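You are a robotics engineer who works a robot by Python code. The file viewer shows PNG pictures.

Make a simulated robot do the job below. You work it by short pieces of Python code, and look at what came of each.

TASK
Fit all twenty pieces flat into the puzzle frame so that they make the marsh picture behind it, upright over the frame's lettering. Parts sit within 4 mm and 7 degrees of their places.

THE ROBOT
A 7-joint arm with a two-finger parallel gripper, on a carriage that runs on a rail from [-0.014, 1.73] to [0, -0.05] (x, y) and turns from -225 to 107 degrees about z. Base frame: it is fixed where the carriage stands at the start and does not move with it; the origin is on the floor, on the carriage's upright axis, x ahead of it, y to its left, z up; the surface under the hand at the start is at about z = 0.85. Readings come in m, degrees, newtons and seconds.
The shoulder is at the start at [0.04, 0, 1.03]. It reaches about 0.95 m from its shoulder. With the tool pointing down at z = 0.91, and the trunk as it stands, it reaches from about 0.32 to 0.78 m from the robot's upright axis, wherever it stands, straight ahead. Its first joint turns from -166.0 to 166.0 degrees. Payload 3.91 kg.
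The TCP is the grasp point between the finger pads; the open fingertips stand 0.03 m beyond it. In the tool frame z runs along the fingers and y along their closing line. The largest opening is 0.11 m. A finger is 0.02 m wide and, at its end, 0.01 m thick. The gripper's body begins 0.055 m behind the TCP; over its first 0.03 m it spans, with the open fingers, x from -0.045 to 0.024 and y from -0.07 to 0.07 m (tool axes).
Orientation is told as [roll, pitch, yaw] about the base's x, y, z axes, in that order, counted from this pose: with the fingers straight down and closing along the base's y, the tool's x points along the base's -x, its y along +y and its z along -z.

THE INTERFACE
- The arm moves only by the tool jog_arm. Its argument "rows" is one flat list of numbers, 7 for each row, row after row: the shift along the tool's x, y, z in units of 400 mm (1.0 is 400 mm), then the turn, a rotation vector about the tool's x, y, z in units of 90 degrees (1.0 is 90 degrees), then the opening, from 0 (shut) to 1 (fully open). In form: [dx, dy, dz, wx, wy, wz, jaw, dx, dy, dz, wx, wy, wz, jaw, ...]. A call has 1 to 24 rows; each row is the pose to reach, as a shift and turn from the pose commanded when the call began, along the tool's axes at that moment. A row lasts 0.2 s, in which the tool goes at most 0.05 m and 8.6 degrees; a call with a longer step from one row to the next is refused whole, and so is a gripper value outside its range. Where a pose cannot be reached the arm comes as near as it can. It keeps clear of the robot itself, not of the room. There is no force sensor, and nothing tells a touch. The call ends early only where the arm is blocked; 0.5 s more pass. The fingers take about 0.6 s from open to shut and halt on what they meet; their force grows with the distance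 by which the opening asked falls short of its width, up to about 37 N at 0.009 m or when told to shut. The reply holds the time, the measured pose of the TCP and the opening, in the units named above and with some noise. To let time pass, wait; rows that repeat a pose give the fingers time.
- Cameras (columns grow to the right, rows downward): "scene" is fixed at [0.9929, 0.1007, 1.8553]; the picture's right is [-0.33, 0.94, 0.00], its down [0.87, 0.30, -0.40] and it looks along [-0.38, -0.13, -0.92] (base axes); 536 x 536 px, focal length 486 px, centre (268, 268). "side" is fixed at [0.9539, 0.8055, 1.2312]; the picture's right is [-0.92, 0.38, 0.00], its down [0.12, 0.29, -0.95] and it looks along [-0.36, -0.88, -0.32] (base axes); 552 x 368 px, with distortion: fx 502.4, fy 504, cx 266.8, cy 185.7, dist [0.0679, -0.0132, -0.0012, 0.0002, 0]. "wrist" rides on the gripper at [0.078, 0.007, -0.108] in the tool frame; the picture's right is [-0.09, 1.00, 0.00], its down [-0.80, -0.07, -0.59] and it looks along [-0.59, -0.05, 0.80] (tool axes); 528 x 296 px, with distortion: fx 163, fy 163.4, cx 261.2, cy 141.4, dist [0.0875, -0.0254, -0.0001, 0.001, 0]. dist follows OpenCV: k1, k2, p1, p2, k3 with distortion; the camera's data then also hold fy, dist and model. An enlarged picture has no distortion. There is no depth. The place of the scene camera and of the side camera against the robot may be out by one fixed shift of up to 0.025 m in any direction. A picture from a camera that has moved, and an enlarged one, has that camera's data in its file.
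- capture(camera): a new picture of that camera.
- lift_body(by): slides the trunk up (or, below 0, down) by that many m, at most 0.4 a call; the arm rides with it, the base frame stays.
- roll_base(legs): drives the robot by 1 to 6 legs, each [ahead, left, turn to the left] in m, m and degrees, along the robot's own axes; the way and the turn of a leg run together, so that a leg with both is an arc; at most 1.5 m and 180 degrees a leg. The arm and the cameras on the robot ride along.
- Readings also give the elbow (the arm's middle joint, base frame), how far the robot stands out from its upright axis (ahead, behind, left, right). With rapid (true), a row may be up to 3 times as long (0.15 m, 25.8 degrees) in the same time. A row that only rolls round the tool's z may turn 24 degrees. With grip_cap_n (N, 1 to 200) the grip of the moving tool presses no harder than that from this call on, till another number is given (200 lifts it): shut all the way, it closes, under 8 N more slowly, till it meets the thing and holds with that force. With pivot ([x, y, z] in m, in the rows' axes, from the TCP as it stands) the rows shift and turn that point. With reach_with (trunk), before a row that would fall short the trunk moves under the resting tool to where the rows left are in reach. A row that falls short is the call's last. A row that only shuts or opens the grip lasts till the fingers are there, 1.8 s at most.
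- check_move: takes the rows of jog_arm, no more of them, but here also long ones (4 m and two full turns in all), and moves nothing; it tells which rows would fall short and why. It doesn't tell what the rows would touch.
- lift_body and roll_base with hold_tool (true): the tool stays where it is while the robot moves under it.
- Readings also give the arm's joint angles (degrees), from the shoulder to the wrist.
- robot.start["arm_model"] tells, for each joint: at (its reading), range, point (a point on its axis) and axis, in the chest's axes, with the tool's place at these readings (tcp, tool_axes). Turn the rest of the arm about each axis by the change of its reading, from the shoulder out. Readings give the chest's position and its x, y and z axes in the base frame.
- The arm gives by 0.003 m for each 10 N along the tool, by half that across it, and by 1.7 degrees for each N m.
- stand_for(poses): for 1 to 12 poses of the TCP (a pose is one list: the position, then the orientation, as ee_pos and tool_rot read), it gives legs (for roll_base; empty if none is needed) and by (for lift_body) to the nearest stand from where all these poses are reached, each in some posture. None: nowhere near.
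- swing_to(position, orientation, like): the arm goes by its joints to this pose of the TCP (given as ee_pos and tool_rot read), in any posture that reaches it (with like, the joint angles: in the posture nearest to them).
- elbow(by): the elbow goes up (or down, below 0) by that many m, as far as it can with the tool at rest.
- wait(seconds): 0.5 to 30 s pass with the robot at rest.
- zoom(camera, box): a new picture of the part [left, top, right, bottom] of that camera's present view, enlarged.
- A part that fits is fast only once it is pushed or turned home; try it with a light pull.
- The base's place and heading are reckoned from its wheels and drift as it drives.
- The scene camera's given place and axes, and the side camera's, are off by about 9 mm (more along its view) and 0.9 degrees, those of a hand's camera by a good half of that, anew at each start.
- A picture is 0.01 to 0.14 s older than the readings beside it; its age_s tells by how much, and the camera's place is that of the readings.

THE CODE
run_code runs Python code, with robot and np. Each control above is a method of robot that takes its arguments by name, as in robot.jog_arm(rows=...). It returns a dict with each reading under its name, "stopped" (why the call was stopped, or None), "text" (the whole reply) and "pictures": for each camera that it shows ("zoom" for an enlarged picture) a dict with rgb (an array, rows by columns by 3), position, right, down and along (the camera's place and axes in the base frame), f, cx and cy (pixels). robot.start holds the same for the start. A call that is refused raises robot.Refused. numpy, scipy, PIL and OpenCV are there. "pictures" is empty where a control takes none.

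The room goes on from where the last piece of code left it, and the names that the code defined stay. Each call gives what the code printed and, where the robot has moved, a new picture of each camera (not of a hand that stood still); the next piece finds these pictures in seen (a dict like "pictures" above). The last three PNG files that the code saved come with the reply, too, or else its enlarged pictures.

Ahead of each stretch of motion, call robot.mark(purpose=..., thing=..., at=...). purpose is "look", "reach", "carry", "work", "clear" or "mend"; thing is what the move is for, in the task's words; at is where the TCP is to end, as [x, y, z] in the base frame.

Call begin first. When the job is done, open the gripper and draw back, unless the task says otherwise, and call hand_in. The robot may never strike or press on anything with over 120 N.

Request:
begin()

```text
The code runs in /workdir/runs/start0.
time_s: 0.0
ee_pos: [0.5277, -0.1045, 1.1175]
tool_rot: [0.0, 0.0, 0.0]
grip_width: 0.11
joint angles: [16.6, 16.4, 5.5, 89.5, -1.6, 74.2, -10.9]
elbow: [0.1786, -0.0395, 1.3861]
trunk travel left (down, up): [-0.475, 0.115]
robot x, y, heading: [-0.0007, -0.0024, -0.1]
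stands out: [0.574, 0.209, 1.941, 0.261]
chest position: [-0.0, 0.0002, 1.0299]
chest axes: [[1.0, 0.0, 0.0], [0.0, 1.0, 0.0], [0.0, 0.0, 1.0]]
at 0 s; pictures: scene, wrist, side
```

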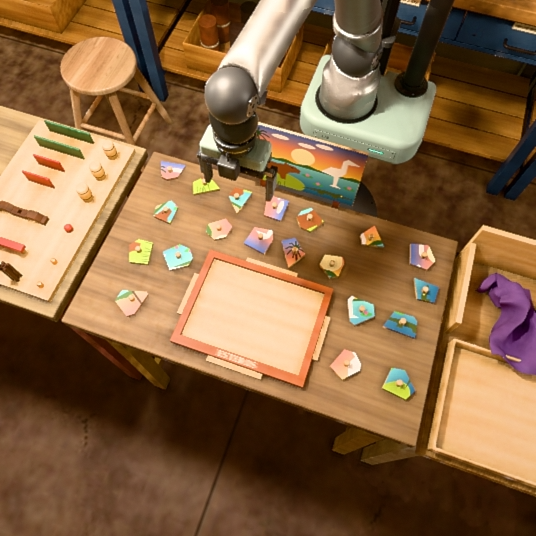

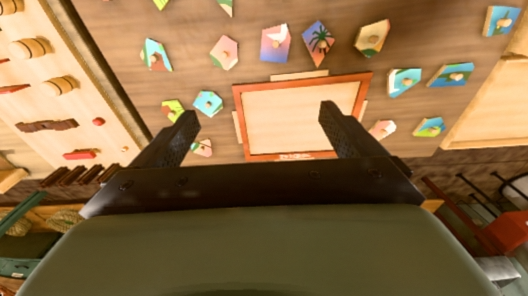

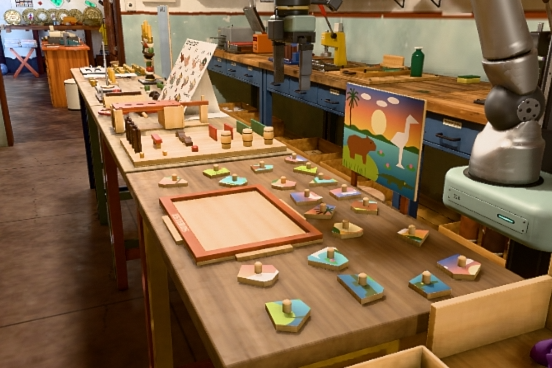

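```python
import cv2, json, pickle
from PIL import Image
print(robot.start.keys())
for k,v in robot.start.items():
    if k!='pictures' and k!='text': print(k,v)
for c,p in robot.start['pictures'].items():
    print(c,{k:(v if k!='rgb' else v.shape) for k,v in p.items()})
r=robot.zoom(camera='scene',box=[90,110,450,470])
print(r['text'])
p=r['pictures']['zoom']; print({k:(v if k!='rgb' else v.shape) for k,v in p.items()})
r=robot.zoom(camera='side',box=[330,70,450,210])
p=r['pictures']['zoom']; print({k:(v if k!='rgb' else v.shape) for k,v in p.items()})
r=robot.zoom(camera='scene',box=[250,110,380,220])
p=r['pictures']['zoom']; print({k:(v if k!='rgb' else v.shape) for k,v in p.items()})
```

```text
dict_keys(['stopped', 'text', 'time_s', 'ee_pos', 'tool_rot', 'grip_width', 'joint angles', 'elbow', 'trunk travel left (down, up)', 'robot x, y, heading', 'stands out', 'chest position', 'chest axes', 'pictures', 'arm_model'])
stopped None
time_s 0.0
ee_pos [0.5277, -0.1045, 1.1175]
tool_rot [0.0, 0.0, 0.0]
grip_width 0.11
joint angles [16.6, 16.4, 5.5, 89.5, -1.6, 74.2, -10.9]
elbow [0.1786, -0.0395, 1.3861]
trunk travel left (down, up) [-0.475, 0.115]
robot x, y, heading [-0.0007, -0.0024, -0.1]
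stands out [0.574, 0.209, 1.941, 0.261]
chest position [-0.0, 0.0002, 1.0299]
chest axes [[1.0, 0.0, 0.0], [0.0, 1.0, 0.0], [0.0, 0.0, 1.0]]
arm_model {'at': [16.62, 16.35, 5.55, 89.53, -1.62, 74.2, -10.86], 'range': [[-164.0, 164.0], [-84.0, 118.0], [-147.0, 147.0], [2.0, 147.0], [-164.0, 164.0], [-115.0, 115.0], [-172.0, 172.0]], 'point': [[0.04, 0.0, -0.16], [0.04, 0.0, 0.0], [0.0708, -0.0092, 0.1094], [0.1782, -0.0374, 0.354], [0.2969, -0.0613, 0.359], [0.5283, -0.1056, 0.2924], [0.5282, -0.1056, 0.2224]], 'axis': [[0.0, 0.0, -1.0], [0.286, 0.9582, 0.0], [0.2698, -0.0805, 0.9596], [0.1958, 0.9803, 0.0272], [0.945, -0.1812, -0.2723], [0.1883, 0.9821, 0.0], [-0.0001, 0.0, -1.0]], 'slides': [False, False, False, False, False, False, False], 'tcp': [0.5282, -0.1056, 0.0874], 'tool_axes': [[-1.0, 0.0, 0.0001], [0.0, 1.0, 0.0], [-0.0001, 0.0, -1.0]]}
scene {'position': array([0.9929, 0.1007, 1.8553]), 'right': array([-0.3275,  0.9448,  0.    ]), 'down': array([ 0.8663,  0.3003, -0.3992]), 'along': array([-0.3772, -0.1307, -0.9169]), 'f': 486.0, 'cx': 268.0, 'cy': 268.0, 'age_s': 0.1, 'rgb': (536, 536, 3)}
wrist {'position': array([ 0.4501, -0.0979,  1.226 ]), 'right': array([ 8.810e-02,  9.961e-01, -8.000e-04]), 'down': array([ 0.802 , -0.0705,  0.593 ]), 'along': array([ 0.5907, -0.0528, -0.8052]), 'f': 163.0, 'cx': 261.2, 'cy': 141.4, 'fy': 163.4, 'dist': array([ 0.0875, -0.0254, -0.0001,  0.001 ,  0.    ]), 'model': 'radial', 'age_s': 0.053, 'rgb': (296, 528, 3)}
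side {'position': array([0.9539, 0.8055, 1.2312]), 'right': array([-0.9235,  0.3836,  0.    ]), 'down': array([ 0.1223,  0.2944, -0.9478]), 'along': array([-0.3636, -0.8753, -0.3188]), 'f': 502.4, 'cx': 266.8, 'cy': 185.7, 'fy': 504.0, 'dist': array([ 0.0679, -0.0132, -0.0012,  0.0002,  0.    ]), 'model': 'radial', 'age_s': 0.105, 'rgb': (368, 552, 3)}
1.49 times; it has an f, cx and cy of its own
{'position': array([0.9929, 0.1007, 1.8553]), 'right': array([-0.3275,  0.9448,  0.    ]), 'down': array([ 0.8663,  0.3003, -0.3992]), 'along': array([-0.3772, -0.1307, -0.9169]), 'f': 723.7, 'cx': 265.0, 'cy': 235.2, 'age_s': 0.1, 'rgb': (536, 536, 3)}
{'position': array([0.9539, 0.8055, 1.2312]), 'right': array([-0.9235,  0.3836,  0.    ]), 'down': array([ 0.1223,  0.2944, -0.9478]), 'along': array([-0.3636, -0.8753, -0.3188]), 'f': 1346.9, 'cx': -51.8, 'cy': 307.4, 'age_s': 0.105, 'rgb': (372, 552, 3)}
{'position': array([0.9929, 0.1007, 1.8553]), 'right': array([-0.3275,  0.9448,  0.    ]), 'down': array([ 0.8663,  0.3003, -0.3992]), 'along': array([-0.3772, -0.1307, -0.9169]), 'f': 2004.0, 'cx': 74.2, 'cy': 692.7, 'age_s': 0.1, 'rgb': (536, 536, 3)}
at 0 s; pictures: 002_zoom.png, 003_zoom.png, 004_zoom.png
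```

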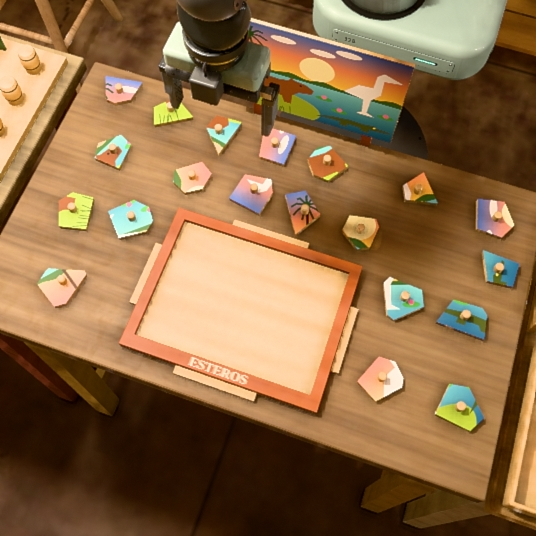

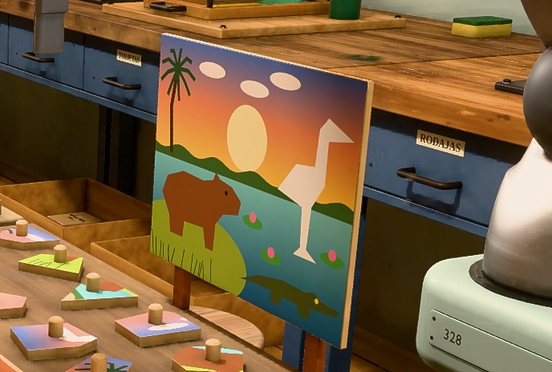

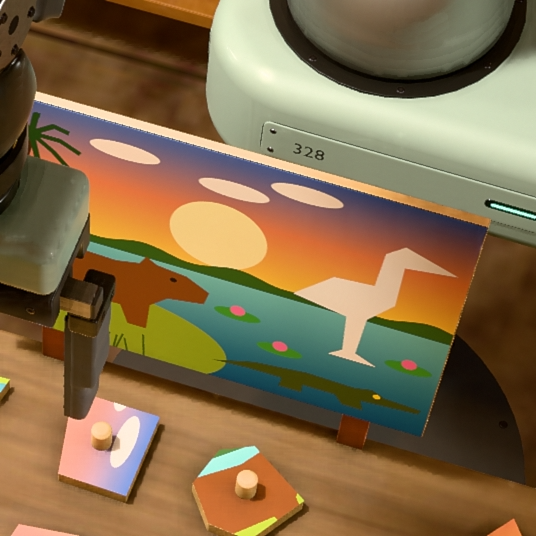

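```python
import os
def Zm(cam,box):
    r=robot.zoom(camera=cam,box=[float(b) for b in box]); return r['pictures']['zoom']
p=Zm('scene',[200,250,289,339]); print({k:(v if k!='rgb' else v.shape) for k,v in p.items()})
p=Zm('scene',[200,250,280,330]); print({k:(v if k!='rgb' else v.shape) for k,v in p.items()})
p=Zm('side',[200,200,292,261]); print({k:(v if k!='rgb' else v.shape) for k,v in p.items()})
p=Zm('wrist',[200,20,288,69]); print({k:(v if k!='rgb' else v.shape) for k,v in p.items()})
print(os.getcwd(), os.listdir('.'))
```

```text
{'position': array([0.9929, 0.1007, 1.8553]), 'right': array([-0.3275,  0.9448,  0.    ]), 'down': array([ 0.8663,  0.3003, -0.3992]), 'along': array([-0.3772, -0.1307, -0.9169]), 'f': 2927.2, 'cx': 409.5, 'cy': 108.4, 'age_s': 0.1, 'rgb': (536, 536, 3)}
{'position': array([0.9929, 0.1007, 1.8553]), 'right': array([-0.3275,  0.9448,  0.    ]), 'down': array([ 0.8663,  0.3003, -0.3992]), 'along': array([-0.3772, -0.1307, -0.9169]), 'f': 3256.5, 'cx': 455.6, 'cy': 120.6, 'age_s': 0.1, 'rgb': (536, 536, 3)}
{'position': array([0.9539, 0.8055, 1.2312]), 'right': array([-0.9235,  0.3836,  0.    ]), 'down': array([ 0.1223,  0.2944, -0.9478]), 'along': array([-0.3636, -0.8753, -0.3188]), 'f': 3018.0, 'cx': 400.7, 'cy': -82.1, 'age_s': 0.105, 'rgb': (372, 552, 3)}
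{'position': array([ 0.4501, -0.0979,  1.226 ]), 'right': array([ 8.810e-02,  9.961e-01, -8.000e-04]), 'down': array([ 0.802 , -0.0705,  0.593 ]), 'along': array([ 0.5907, -0.0528, -0.8052]), 'f': 999.6, 'cx': 366.4, 'cy': 721.6, 'age_s': 0.053, 'rgb': (296, 528, 3)}
/workdir/runs/start0 ['now.json', '.link', '.new', '.mark', '.shown', 'printed.txt', 'pics']
at 0 s; pictures: 006_zoom.png, 007_zoom.png, 008_zoom.png
```

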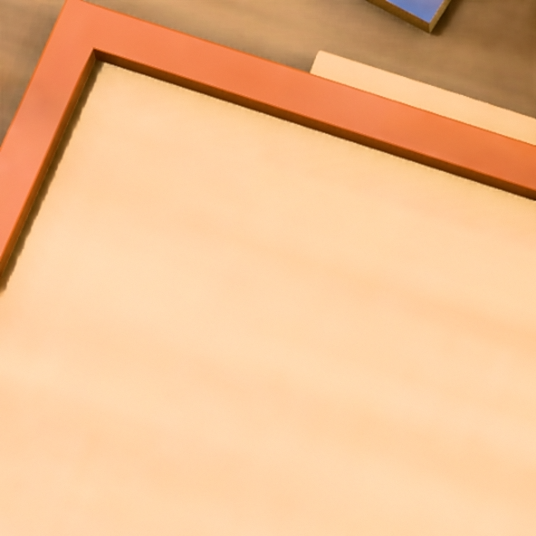

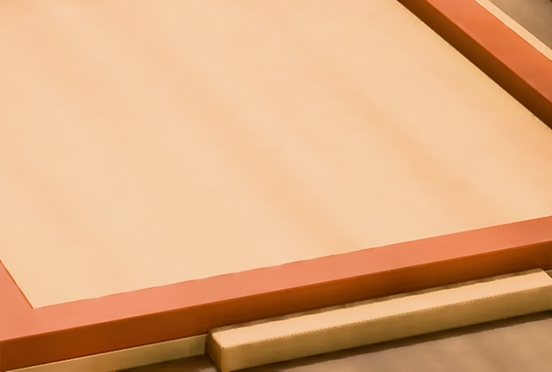

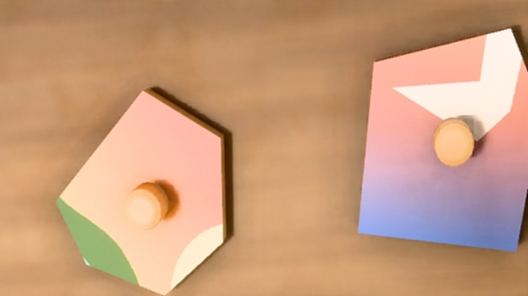

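```python
os.makedirs('d',exist_ok=True)
def mosaic(cam,box,S=6.0,step=None):
    # virtual pinhole image of the camera at S times, covering box (nominal px)
    base=robot.start['pictures'][cam]
    H,W=base['rgb'].shape[:2]
    w=W/S; h=H/S
    f=base['f']*S
    tiles=[]
    xs=np.linspace(box[0],box[2]-w,max(1,int(np.ceil((box[2]-box[0]-w)/(w*0.85)))+1))
    ys=np.linspace(box[1],box[3]-h,max(1,int(np.ceil((box[3]-box[1]-h)/(h*0.85)))+1))
    for y in ys:
        for x in xs:
            tiles.append(Zm(cam,[x,y,x+w,y+h]))
    return tiles
def stitch(tiles,f):
    # all tiles share axes
    lo=np.array([1e9,1e9]);hi=-lo
    for t in tiles:
        h,w=t['rgb'].shape[:2]
        lo=np.minimum(lo,[-t['cx']/t['f'],-t['cy']/t['f']]); hi=np.maximum(hi,[(w-t['cx'])/t['f'],(h-t['cy'])/t['f']])
    cx,cy=-lo*f; W,H=np.ceil((hi-lo)*f).astype(int)
    acc=np.zeros((H,W,3),np.float32); wt=np.zeros((H,W),np.float32)
    for t in tiles:
        h,w=t['rgb'].shape[:2]; s=f/t['f']
        M=np.array([[s,0,s*(0.5-t['cx'])+cx-0.5],[0,s,s*(0.5-t['cy'])+cy-0.5]])
        ww=np.minimum.outer(np.minimum(np.arange(h)+1,h-np.arange(h)),np.minimum(np.arange(w)+1,w-np.arange(w))).astype(np.float32)**2
        a=cv2.warpAffine(t['rgb'].astype(np.float32),M,(W,H),flags=cv2.INTER_CUBIC,borderMode=cv2.BORDER_REPLICATE)
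        b=cv2.warpAffine(ww,M,(W,H),flags=cv2.INTER_LINEAR)
        acc+=a*b[...,None]; wt+=b
    img=np.clip(acc/np.maximum(wt,1e-6)[...,None],0,255).astype(np.uint8)
    t=tiles[0]
    return dict(rgb=img,f=f,cx=cx,cy=cy,**{k:np.array(t[k]) for k in('position','right','down','along')})
import time
t0=time.time()
TS=mosaic('scene',[60,110,470,450]); MS=stitch(TS,486*6)
print(len(TS),MS['rgb'].shape,time.time()-t0)
TD=mosaic('side',[130,70,510,368]); MD=stitch(TD,503*6)
print(len(TD),MD['rgb'].shape,time.time()-t0)
pickle.dump((MS,MD),open('d/m0.pkl','wb'))
Image.fromarray(MS['rgb']).save('d/MS.png');Image.fromarray(MD['rgb']).save('d/MD.png')
```

```text
30 (2041, 2461, 3) 40.38943076133728
30 (1782, 2260, 3) 75.05012083053589
at 0 s; pictures: none, as the robot has not moved
```

View /workdir/runs/start0/d/MS.png

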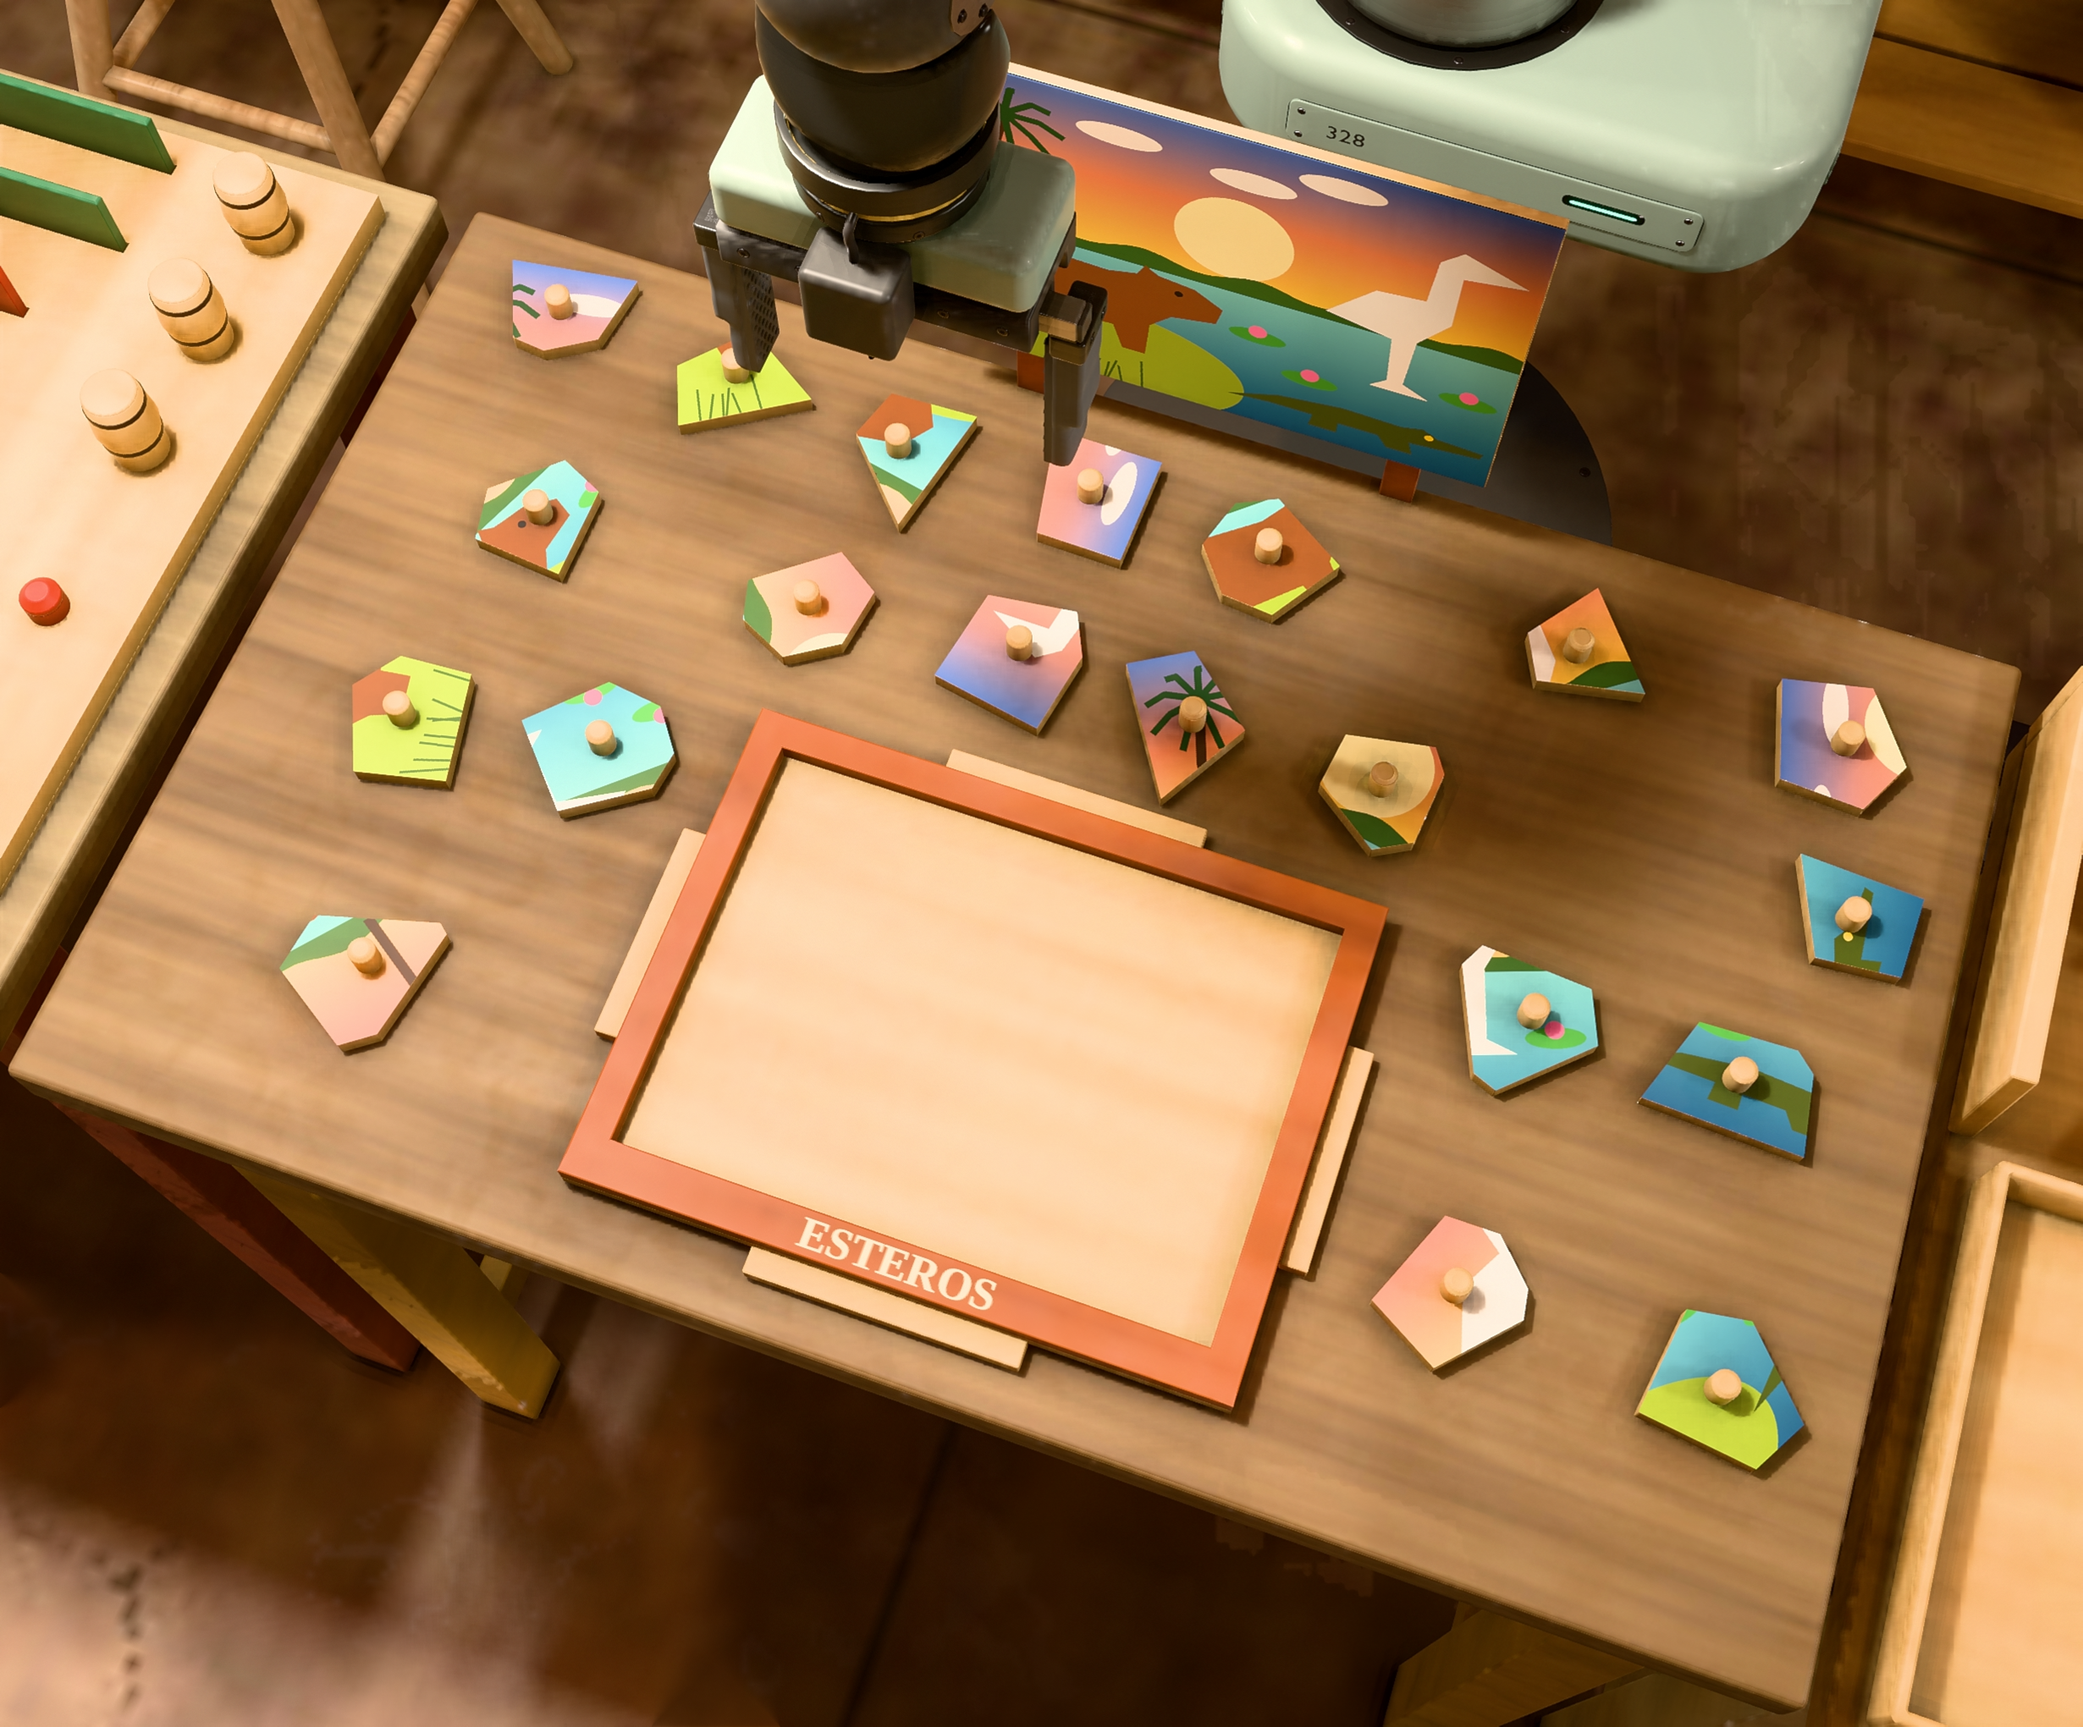

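View /workdir/runs/start0/d/MD.png

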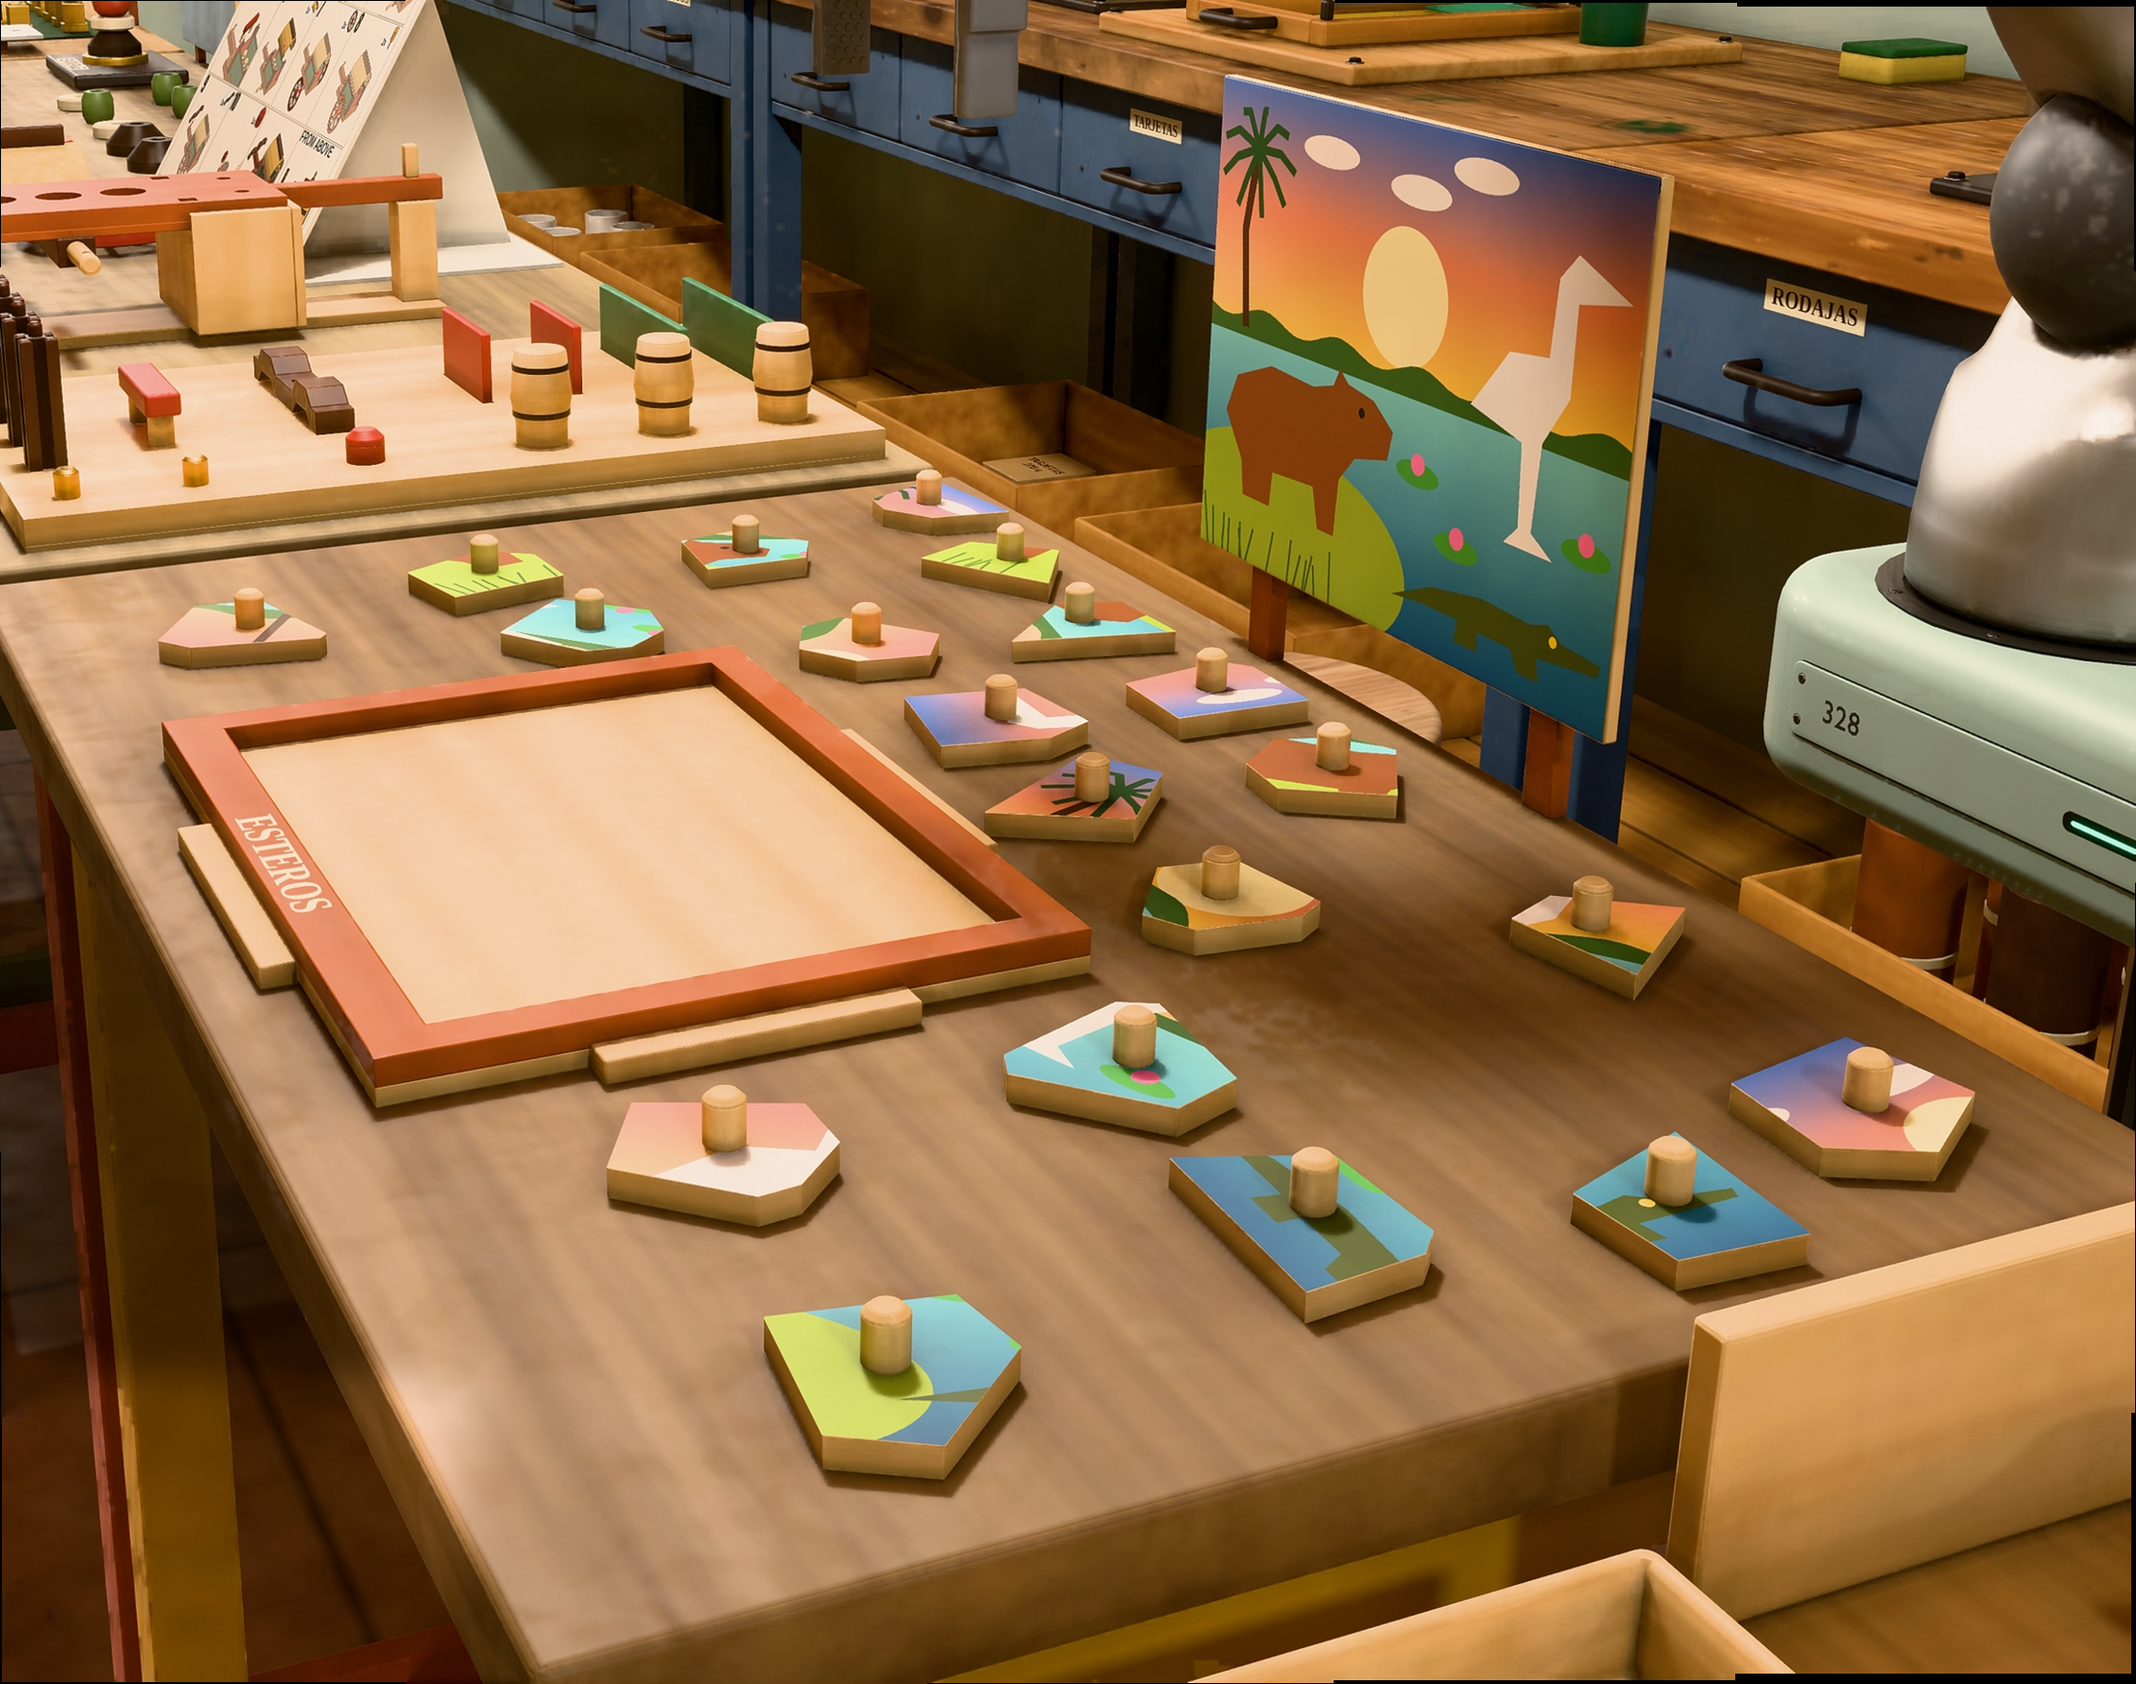

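```python
t0=time.time()
TW=mosaic('wrist',[110,0,528,175],S=4.0); MW0=stitch(TW,163*6)
print(len(TW),MW0['rgb'].shape,time.time()-t0,[t['f'] for t in TW])
print([ (t['position'].tolist(),t['along'].tolist()) for t in TW[:4]])
Image.fromarray(MW0['rgb']).save('d/MW0.png')
def Rcam(c):
    R=np.array([c['right'],c['down'],c['along']],float); u,s,vt=np.linalg.svd(R); return u@vt
def proj(c,P):
    Q=(np.asarray(P,float)-c['position'])@Rcam(c).T
    return np.stack([c['f']*Q[...,0]/Q[...,2]+c['cx'],c['f']*Q[...,1]/Q[...,2]+c['cy']],-1)
def ray(c,uv):
    uv=np.asarray(uv,float)
    d=np.stack([(uv[...,0]-c['cx'])/c['f'],(uv[...,1]-c['cy'])/c['f'],np.ones(uv.shape[:-1])],-1)@Rcam(c)
    return d
def onz(c,uv,z):
    d=ray(c,uv); t=(z-c['position'][2])/d[...,2]
    return c['position']+d*t[...,None]
def ortho(c,z,x0,x1,y0,y1,res):
    # rows: x growing downward, cols: y growing right
    xs=np.arange(x0+res/2,x1,res); ys=np.arange(y0+res/2,y1,res)
    X,Y=np.meshgrid(xs,ys,indexing='ij')
    uv=proj(c,np.stack([X,Y,np.full_like(X,z)],-1))-0.5
    return cv2.remap(c['rgb'],uv[...,0].astype(np.float32),uv[...,1].astype(np.float32),cv2.INTER_CUBIC)
O=ortho(MS,0.86,0.2,0.8,-0.5,0.5,0.0005); Image.fromarray(O).save('d/O.png')
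```

```text
12 (1036, 2459, 3) 8.480437755584717 [680.7, 669.3, 677.2, 628.0, 665.3, 661.8, 667.0, 687.2, 657.9, 657.1, 660.4, 685.9]
[([0.4501, -0.0979, 1.226], [0.5907, -0.0528, -0.8052]), ([0.4501, -0.0979, 1.226], [0.5907, -0.0528, -0.8052]), ([0.4501, -0.0979, 1.226], [0.5907, -0.0528, -0.8052]), ([0.4501, -0.0979, 1.226], [0.5907, -0.0528, -0.8052])]
at 0 s; pictures: O.png
```

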